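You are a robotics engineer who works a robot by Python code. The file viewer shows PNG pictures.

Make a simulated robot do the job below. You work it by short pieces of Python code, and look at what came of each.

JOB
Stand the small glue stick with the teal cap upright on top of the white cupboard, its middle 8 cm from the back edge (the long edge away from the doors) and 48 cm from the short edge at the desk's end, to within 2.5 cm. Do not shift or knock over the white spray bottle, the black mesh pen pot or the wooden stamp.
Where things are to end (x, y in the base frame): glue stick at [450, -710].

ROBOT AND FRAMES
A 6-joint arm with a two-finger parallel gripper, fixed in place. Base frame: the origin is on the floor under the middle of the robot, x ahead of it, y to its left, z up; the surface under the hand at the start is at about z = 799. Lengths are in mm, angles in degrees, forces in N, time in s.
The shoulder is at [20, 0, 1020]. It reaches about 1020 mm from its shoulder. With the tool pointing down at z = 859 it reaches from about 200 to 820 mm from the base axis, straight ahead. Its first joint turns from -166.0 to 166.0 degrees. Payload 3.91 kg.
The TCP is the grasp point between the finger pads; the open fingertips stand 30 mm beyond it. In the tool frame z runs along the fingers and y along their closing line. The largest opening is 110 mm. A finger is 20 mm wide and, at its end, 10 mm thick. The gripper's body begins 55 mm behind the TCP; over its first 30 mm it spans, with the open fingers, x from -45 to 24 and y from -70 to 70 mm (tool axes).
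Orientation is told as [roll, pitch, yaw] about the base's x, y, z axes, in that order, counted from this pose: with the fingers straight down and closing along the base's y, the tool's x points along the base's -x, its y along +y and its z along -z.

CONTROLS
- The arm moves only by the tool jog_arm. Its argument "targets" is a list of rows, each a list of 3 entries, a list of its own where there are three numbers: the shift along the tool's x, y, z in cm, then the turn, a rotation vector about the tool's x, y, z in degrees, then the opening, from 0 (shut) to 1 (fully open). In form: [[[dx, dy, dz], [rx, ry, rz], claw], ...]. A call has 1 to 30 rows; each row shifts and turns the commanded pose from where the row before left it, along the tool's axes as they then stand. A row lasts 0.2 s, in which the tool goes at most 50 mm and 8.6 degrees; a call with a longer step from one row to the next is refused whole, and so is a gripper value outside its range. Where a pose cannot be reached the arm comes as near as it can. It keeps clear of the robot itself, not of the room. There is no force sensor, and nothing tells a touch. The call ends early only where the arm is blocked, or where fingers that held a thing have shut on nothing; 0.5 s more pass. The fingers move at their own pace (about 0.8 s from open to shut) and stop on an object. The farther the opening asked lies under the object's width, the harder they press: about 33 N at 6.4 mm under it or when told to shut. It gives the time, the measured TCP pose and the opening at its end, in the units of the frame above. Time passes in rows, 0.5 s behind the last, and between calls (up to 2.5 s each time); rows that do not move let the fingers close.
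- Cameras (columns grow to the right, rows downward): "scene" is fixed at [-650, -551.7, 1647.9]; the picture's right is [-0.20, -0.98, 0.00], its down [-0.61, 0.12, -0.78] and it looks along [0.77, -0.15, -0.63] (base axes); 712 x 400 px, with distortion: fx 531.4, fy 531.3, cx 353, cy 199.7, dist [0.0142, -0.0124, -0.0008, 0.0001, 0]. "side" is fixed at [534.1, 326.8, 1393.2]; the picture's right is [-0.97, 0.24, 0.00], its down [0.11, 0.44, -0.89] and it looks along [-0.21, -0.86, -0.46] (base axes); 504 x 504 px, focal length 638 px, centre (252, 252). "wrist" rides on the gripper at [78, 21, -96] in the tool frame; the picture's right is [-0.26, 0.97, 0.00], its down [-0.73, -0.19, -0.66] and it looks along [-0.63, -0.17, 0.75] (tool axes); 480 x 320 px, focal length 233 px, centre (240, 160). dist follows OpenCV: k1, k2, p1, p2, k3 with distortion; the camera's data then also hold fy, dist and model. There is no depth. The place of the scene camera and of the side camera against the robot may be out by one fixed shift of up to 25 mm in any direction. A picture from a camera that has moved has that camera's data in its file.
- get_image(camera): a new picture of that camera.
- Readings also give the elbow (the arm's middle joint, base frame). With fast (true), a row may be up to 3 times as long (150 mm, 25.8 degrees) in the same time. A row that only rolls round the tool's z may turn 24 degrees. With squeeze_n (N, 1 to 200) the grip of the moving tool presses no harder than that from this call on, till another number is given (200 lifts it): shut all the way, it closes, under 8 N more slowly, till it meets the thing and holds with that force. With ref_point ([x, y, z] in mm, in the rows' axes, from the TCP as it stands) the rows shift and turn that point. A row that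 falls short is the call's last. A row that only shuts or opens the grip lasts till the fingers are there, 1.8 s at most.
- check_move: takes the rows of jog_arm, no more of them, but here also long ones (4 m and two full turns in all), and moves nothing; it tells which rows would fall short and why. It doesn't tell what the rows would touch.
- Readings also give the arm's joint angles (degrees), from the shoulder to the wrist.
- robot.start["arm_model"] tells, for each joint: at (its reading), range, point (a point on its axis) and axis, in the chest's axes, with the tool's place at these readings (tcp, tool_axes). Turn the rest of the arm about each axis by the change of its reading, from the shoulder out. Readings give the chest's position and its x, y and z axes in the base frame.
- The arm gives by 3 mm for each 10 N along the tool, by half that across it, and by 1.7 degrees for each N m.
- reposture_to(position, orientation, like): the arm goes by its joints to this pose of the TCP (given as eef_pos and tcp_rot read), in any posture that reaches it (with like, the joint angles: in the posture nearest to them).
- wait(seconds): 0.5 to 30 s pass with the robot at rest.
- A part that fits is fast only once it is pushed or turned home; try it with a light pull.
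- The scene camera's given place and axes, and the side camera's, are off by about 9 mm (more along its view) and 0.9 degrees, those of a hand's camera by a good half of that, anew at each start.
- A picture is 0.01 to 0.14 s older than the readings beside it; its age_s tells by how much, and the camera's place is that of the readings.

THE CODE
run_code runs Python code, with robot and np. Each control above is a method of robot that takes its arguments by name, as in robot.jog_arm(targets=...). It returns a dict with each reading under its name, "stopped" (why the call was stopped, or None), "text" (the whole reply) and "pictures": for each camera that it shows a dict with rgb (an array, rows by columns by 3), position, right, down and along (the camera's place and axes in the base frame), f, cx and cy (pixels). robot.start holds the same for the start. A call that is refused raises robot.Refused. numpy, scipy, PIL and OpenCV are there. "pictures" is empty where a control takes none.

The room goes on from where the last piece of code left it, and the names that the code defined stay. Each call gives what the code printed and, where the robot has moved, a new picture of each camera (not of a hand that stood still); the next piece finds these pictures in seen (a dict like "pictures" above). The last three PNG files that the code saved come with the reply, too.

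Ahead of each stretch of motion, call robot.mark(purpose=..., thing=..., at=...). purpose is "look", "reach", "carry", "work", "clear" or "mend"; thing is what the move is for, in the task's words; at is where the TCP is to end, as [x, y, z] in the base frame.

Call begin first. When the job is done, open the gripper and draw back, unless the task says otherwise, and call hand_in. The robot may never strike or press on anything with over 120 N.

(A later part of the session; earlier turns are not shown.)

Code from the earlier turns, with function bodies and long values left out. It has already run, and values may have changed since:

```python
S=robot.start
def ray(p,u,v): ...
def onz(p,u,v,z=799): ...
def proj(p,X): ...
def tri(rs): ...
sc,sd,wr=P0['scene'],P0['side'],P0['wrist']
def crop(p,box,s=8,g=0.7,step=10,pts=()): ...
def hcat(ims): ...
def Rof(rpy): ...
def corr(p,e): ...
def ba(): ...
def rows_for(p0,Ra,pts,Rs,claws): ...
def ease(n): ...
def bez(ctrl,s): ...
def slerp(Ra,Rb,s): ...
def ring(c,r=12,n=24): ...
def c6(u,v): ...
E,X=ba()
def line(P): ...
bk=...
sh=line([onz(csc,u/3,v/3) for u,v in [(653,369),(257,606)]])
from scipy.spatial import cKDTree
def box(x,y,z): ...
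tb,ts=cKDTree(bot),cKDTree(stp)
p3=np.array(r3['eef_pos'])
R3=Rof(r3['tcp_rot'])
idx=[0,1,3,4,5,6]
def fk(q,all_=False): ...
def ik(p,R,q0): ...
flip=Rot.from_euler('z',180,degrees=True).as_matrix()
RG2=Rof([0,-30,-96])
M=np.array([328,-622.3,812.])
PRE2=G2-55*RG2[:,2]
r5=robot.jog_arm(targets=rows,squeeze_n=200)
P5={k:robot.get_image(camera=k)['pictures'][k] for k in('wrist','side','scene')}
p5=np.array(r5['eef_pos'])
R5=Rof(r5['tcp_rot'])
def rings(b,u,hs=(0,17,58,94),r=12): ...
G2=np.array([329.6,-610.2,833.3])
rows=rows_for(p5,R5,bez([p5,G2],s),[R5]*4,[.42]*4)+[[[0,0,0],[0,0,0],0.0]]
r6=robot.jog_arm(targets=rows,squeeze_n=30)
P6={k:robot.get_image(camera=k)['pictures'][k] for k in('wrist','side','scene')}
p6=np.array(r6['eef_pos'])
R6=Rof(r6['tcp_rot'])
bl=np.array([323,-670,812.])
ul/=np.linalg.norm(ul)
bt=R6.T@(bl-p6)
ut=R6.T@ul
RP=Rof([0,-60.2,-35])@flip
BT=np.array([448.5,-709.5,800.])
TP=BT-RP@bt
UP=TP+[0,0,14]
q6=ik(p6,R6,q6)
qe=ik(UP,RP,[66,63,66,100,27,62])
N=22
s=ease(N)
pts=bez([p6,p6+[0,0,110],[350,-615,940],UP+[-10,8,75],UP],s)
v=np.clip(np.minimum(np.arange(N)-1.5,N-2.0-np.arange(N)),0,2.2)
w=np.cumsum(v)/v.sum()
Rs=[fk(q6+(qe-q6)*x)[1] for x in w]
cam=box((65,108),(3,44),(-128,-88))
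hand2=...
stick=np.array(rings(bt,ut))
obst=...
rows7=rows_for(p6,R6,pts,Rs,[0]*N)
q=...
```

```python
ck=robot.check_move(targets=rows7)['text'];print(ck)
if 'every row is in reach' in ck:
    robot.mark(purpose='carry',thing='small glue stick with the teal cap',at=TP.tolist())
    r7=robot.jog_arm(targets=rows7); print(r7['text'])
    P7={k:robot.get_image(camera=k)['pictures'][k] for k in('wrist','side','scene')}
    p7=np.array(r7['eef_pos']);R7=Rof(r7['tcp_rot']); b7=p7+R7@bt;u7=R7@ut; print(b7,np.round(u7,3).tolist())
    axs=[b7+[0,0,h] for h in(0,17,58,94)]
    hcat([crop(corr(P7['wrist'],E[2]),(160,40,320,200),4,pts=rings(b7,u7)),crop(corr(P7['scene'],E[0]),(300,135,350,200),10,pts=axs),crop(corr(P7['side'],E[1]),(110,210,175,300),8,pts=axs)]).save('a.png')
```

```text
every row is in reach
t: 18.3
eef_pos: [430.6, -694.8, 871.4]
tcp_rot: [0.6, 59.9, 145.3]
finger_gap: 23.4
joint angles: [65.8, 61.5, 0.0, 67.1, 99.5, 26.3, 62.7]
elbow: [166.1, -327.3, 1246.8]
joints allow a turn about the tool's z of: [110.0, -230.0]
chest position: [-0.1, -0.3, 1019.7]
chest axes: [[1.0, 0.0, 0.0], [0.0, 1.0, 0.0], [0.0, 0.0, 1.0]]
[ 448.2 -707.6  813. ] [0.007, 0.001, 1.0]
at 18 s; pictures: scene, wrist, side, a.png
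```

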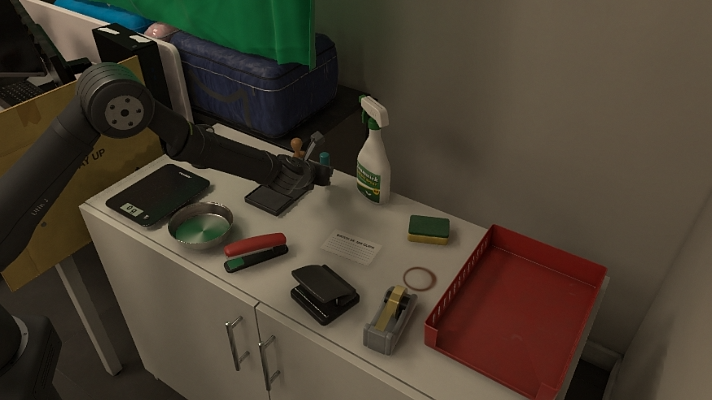

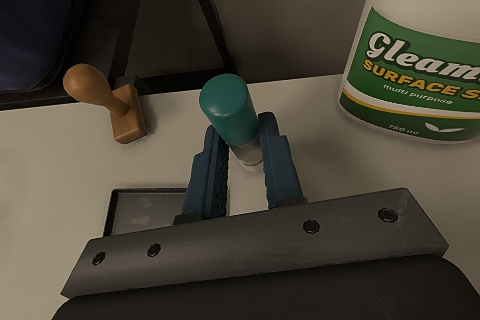

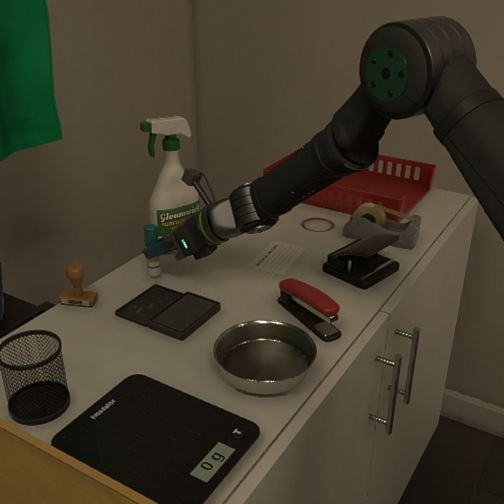

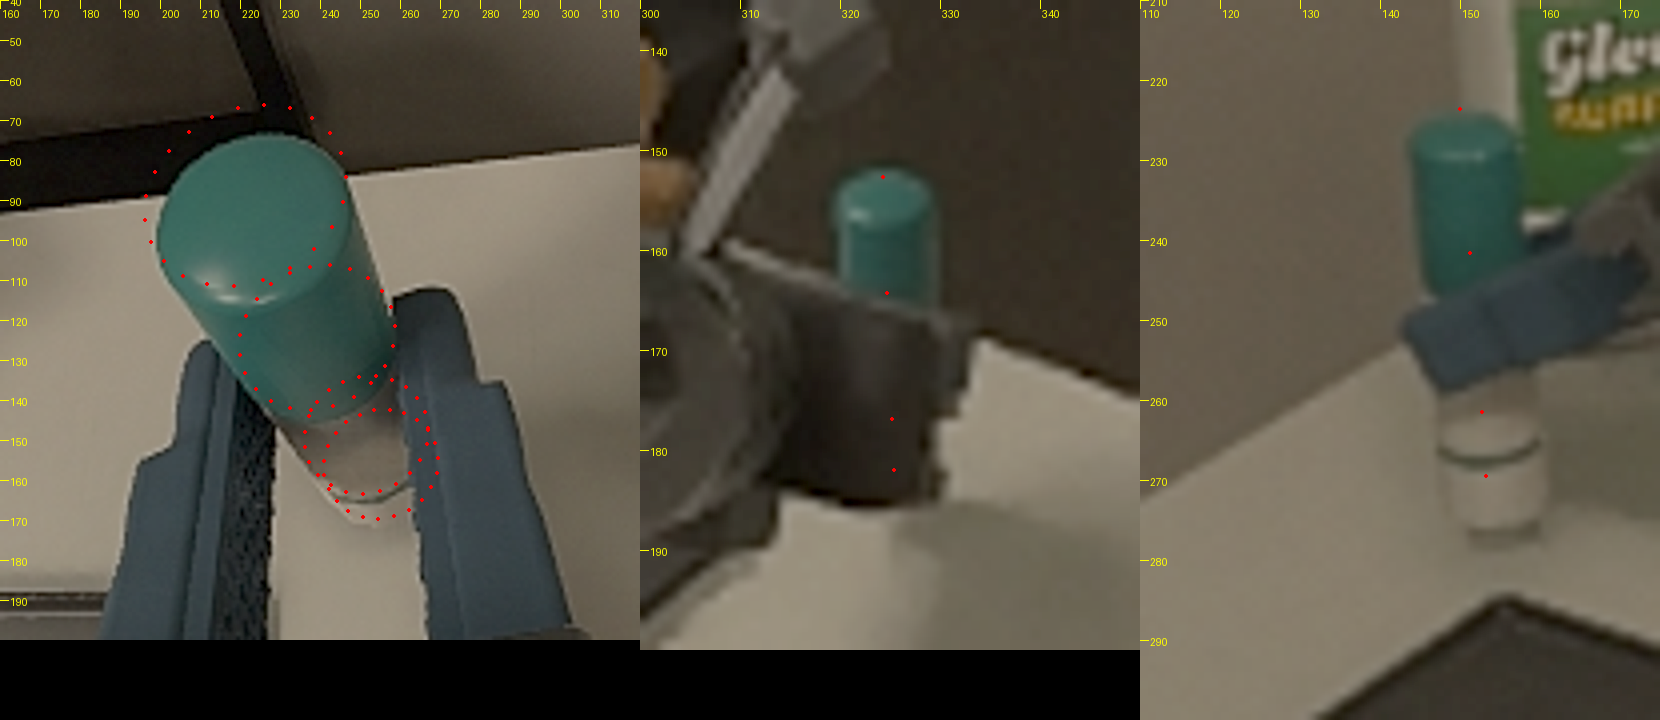

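```python
def camT(w): return np.array(w['position']),np.array([w['right'],w['down'],w['along']]).T
o0,M0=camT(wr); Rs0=Rof(S['tcp_rot']); oc=Rs0.T@(o0-S['eef_pos']); Mc=Rs0.T@M0
def tcp_from(w):
    o,Mx=camT(w); R=Mx@Mc.T; return o-R@oc,R
for P,p in((P5,p5),(P6,p6),(P7,p7),(seen,p7)): print(tcp_from(P['wrist'])[0],p)
c7,d7,w7=corr(P7['scene'],E[0]),corr(P7['side'],E[1]),corr(P7['wrist'],E[2])
print('top',tri([ray(c7,324.3,154.8),ray(d7,150.2,227)]),tri([ray(c7,324.3,154.8),ray(d7,150.2,227),ray(w7,223.3,95)]))
bkw=line([onz(w7,*u,800) for u in[(160,93),(198,88.6),(250,83.2),(320,75.6)]]); print(bkw,(b7[:2]-bkw[0])@bkw[1],[(b7[:2]-c)@n for c,n in(bk,sh)])
```

```text
[ 332.4 -580.5  879.5] [ 332.9 -583.   880.5]
[ 328.9 -609.3  833.6] [ 327.7 -611.9  834.1]
[ 430.1 -693.8  871.8] [ 430.6 -694.8  871.4]
[ 430.1 -693.8  871.8] [ 430.6 -694.8  871.4]
top (array([ 448.3, -707.6,  900.5]), [np.float64(0.1), np.float64(0.1)]) (array([ 448.7, -707.4,  900.8]), [np.float64(0.4), np.float64(0.5), np.float64(0.9)])
(array([ 527.3, -743.8]), array([ 0.7, -0.7])) -81.34932619734197 [np.float64(-77.0484718726805), np.float64(474.88662149203094)]
at 18 s; pictures: none, as the robot has not moved
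```

```python
D=p7+[-1,-1.5,-9.5]
robot.mark(purpose='carry',thing='small glue stick with the teal cap',at=D.tolist())
r8=robot.jog_arm(targets=rows_for(p7,R7,bez([p7,D],np.array([.45,.8,1])),[R7]*3,[0]*3)); print(r8['text'])
P8={k:robot.get_image(camera=k)['pictures'][k] for k in('wrist','side','scene')}
print(tcp_from(P8['wrist'])[0])
hcat([crop(P7['side'],(130,215,180,295),9),crop(P8['side'],(130,215,180,295),9),crop(P8['wrist'],(160,40,320,200),4)]).save('a.png')
```

```text
t: 19.2
eef_pos: [431.4, -697.0, 861.8]
tcp_rot: [0.5, 59.9, 145.3]
finger_gap: 23.4
joint angles: [65.9, 62.6, 0.0, 66.4, 100.4, 26.6, 61.7]
elbow: [165.2, -330.9, 1242.3]
joints allow a turn about the tool's z of: [110.0, -230.0]
chest position: [-0.1, -0.3, 1019.7]
chest axes: [[1.0, 0.0, 0.0], [0.0, 1.0, 0.0], [0.0, 0.0, 1.0]]
[ 430.9 -695.8  862.7]
at 19 s; pictures: scene, wrist, side, a.png
```

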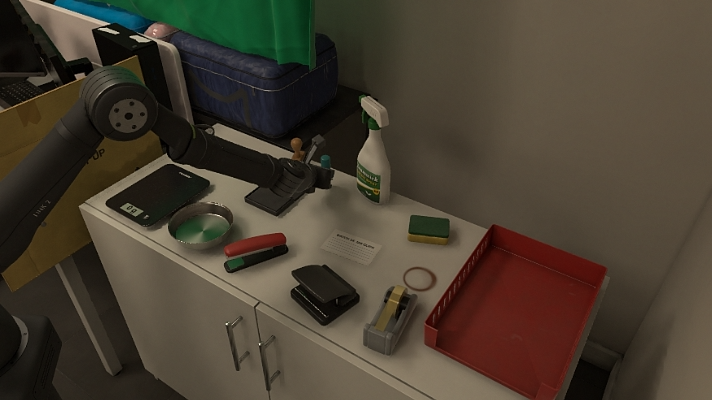

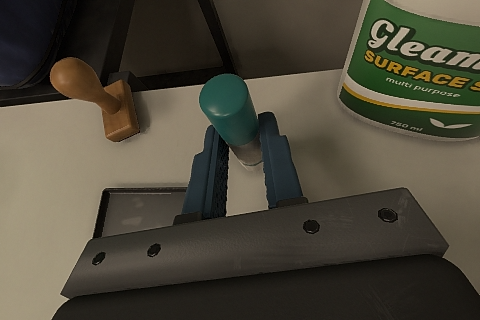

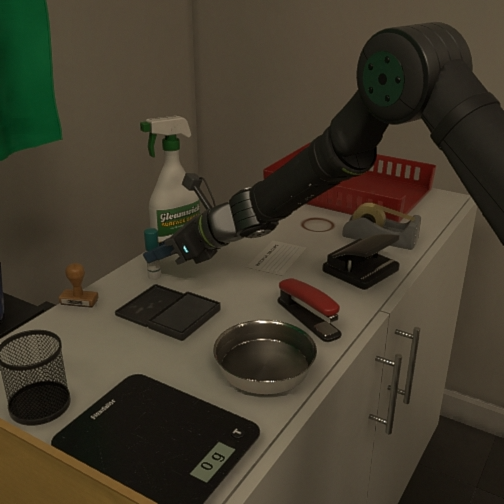

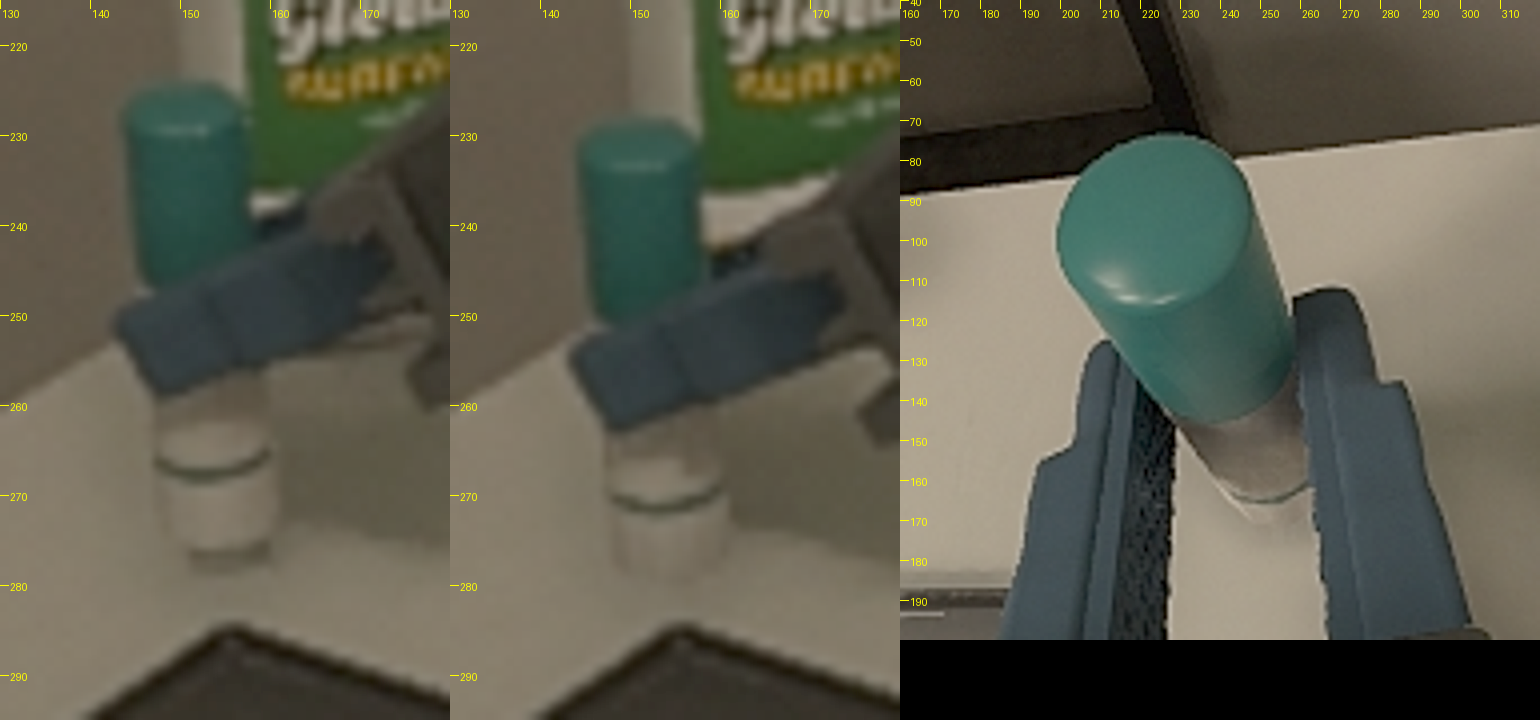

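```python
p8=np.array(r8['eef_pos']);R8=Rof(r8['tcp_rot'])
END=p8-110*R8[:,2]+[0,0,55]
robot.mark(purpose='clear',thing='small glue stick with the teal cap',at=END.tolist())
rows=[[[0,0,0],[0,0,0],.6]]+rows_for(p8,R8,bez([p8,p8-85*R8[:,2],END],ease(7)),[R8]*7,[.6]*7)
r9=robot.jog_arm(targets=rows); print(r9['text'])
P9={k:robot.get_image(camera=k)['pictures'][k] for k in('wrist','side','scene')}
hcat([crop(P9['side'],(130,215,180,295),9),crop(P9['scene'],(300,135,350,200),11),crop(corr(P9['wrist'],E[2]),(160,80,320,240),4,pts=rings(np.array([450,-710,800.]),np.array([0,0,1.]),(0,94)))]).save('a.png')
hcat([crop(sc,(150,80,460,300),3),crop(P9['scene'],(150,80,460,300),3)]).save('b.png')
hcat([crop(sd,(0,100,360,430),2),crop(P9['side'],(0,100,360,430),2)]).save('c.png')
```

```text
t: 21.6
eef_pos: [351.3, -640.1, 971.7]
tcp_rot: [0.6, 59.9, 145.3]
finger_gap: 65.8
joint angles: [70.8, 44.1, 0.0, 83.5, 93.8, 30.2, 65.7]
elbow: [109.9, -255.8, 1343.4]
joints allow a turn about the tool's z of: [100.0, -230.0]
chest position: [-0.1, -0.3, 1019.7]
chest axes: [[1.0, 0.0, 0.0], [0.0, 1.0, 0.0], [0.0, 0.0, 1.0]]
at 22 s; pictures: scene, wrist, side, a.png, b.png, c.png
```

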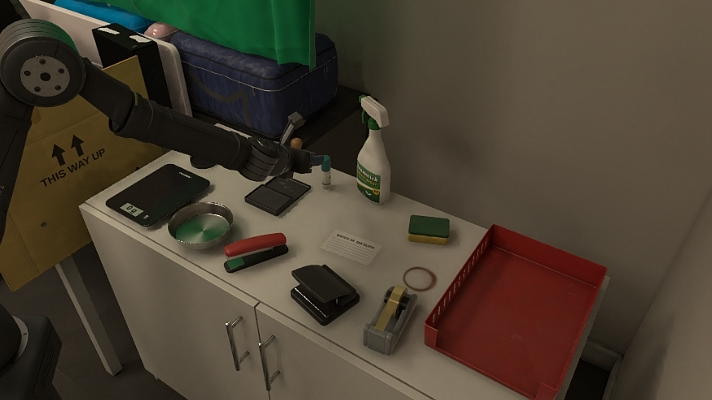

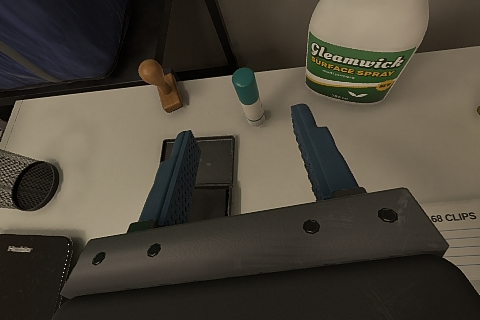

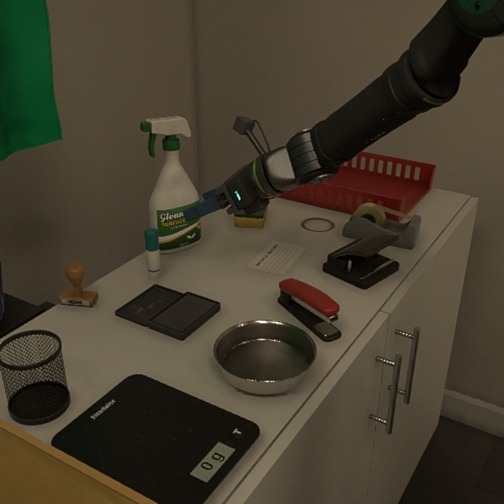

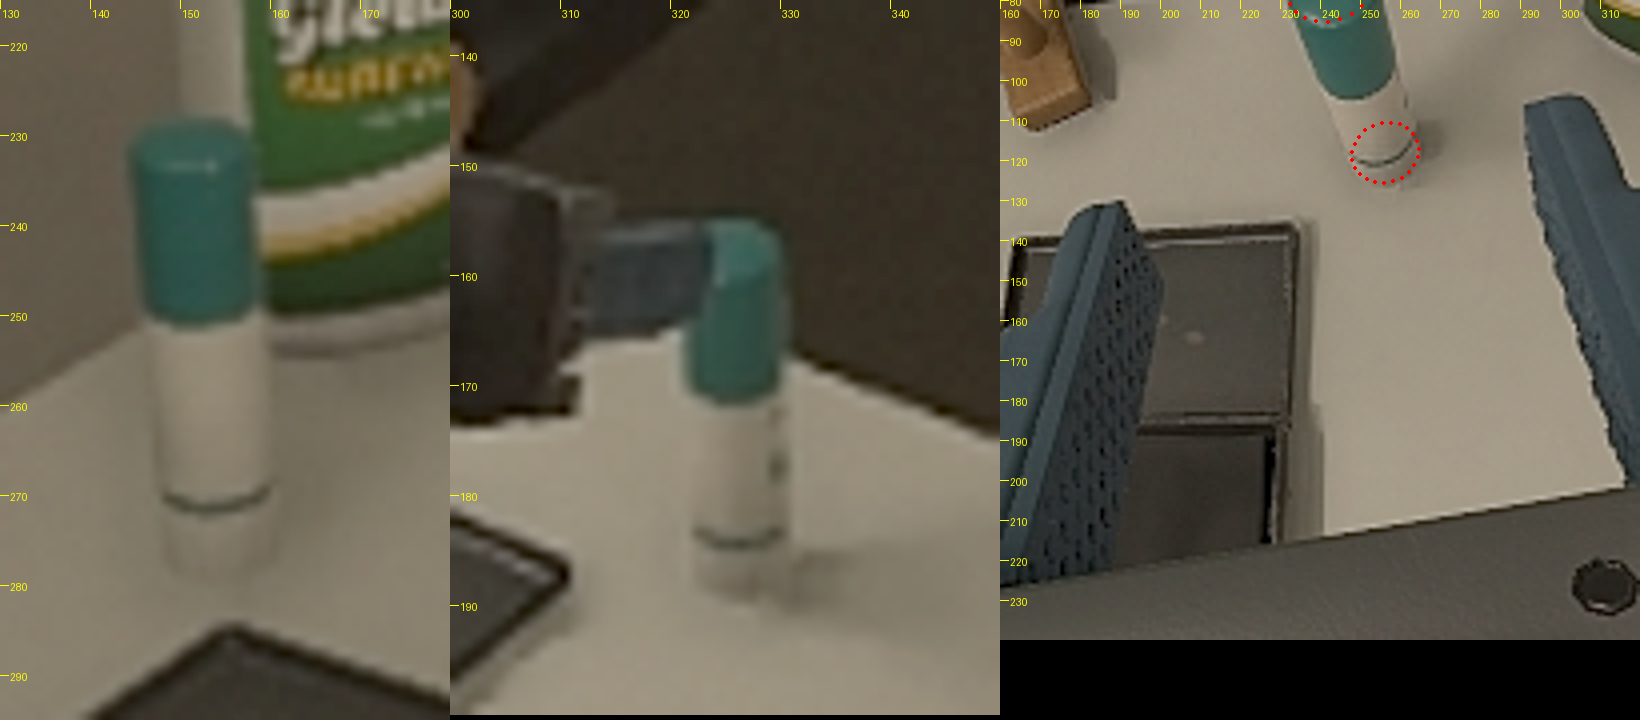

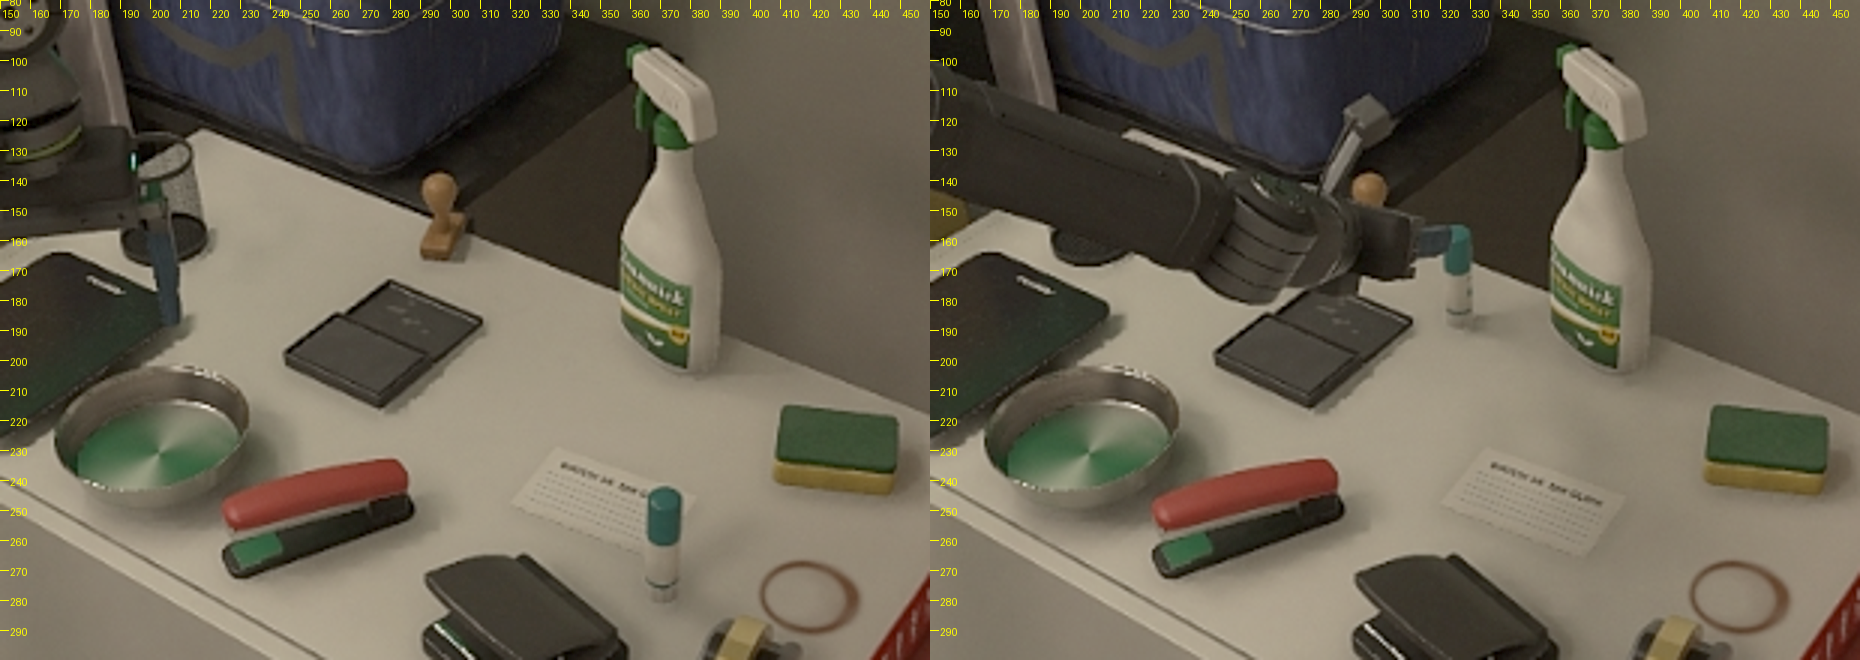

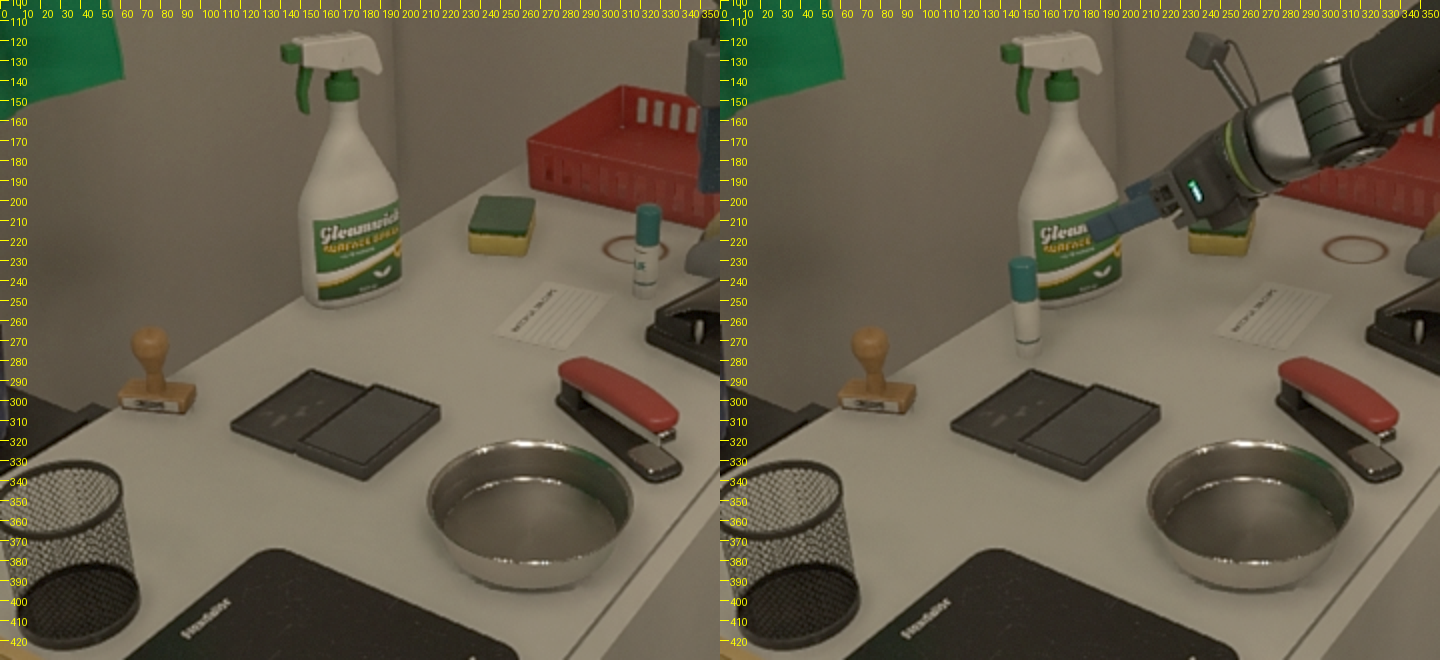

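```python
c9,d9,w9=corr(P9['scene'],E[0]),corr(P9['side'],E[1]),corr(P9['wrist'],E[2])
top,e=tri([ray(c9,325.3,157.6),ray(d9,151,231),ray(w9,243,77)]);print(top,e)
bk9=line([onz(w9,*u,800) for u in[(16,100),(290,68.5),(470,47.5)]]); cn=onz(w9,16,100,800)
print('fixed cams',[(top[:2]-c)@n for c,n in(bk,sh)],'wrist',(top[:2]-bk9[0])@bk9[1],(top-cn)[:2]@[-bk9[1][1],bk9[1][0]])
```

```text
[ 448.1 -709.6  892.1] [np.float64(0.4), np.float64(1.1), np.float64(1.4)]
fixed cams [np.float64(-75.73416727968343), np.float64(476.3322335337476)] wrist -79.95777325832607 -482.8469155706291
at 22 s; pictures: none, as the robot has not moved
```

Request:
hand_in()

```text
Handed in.
```

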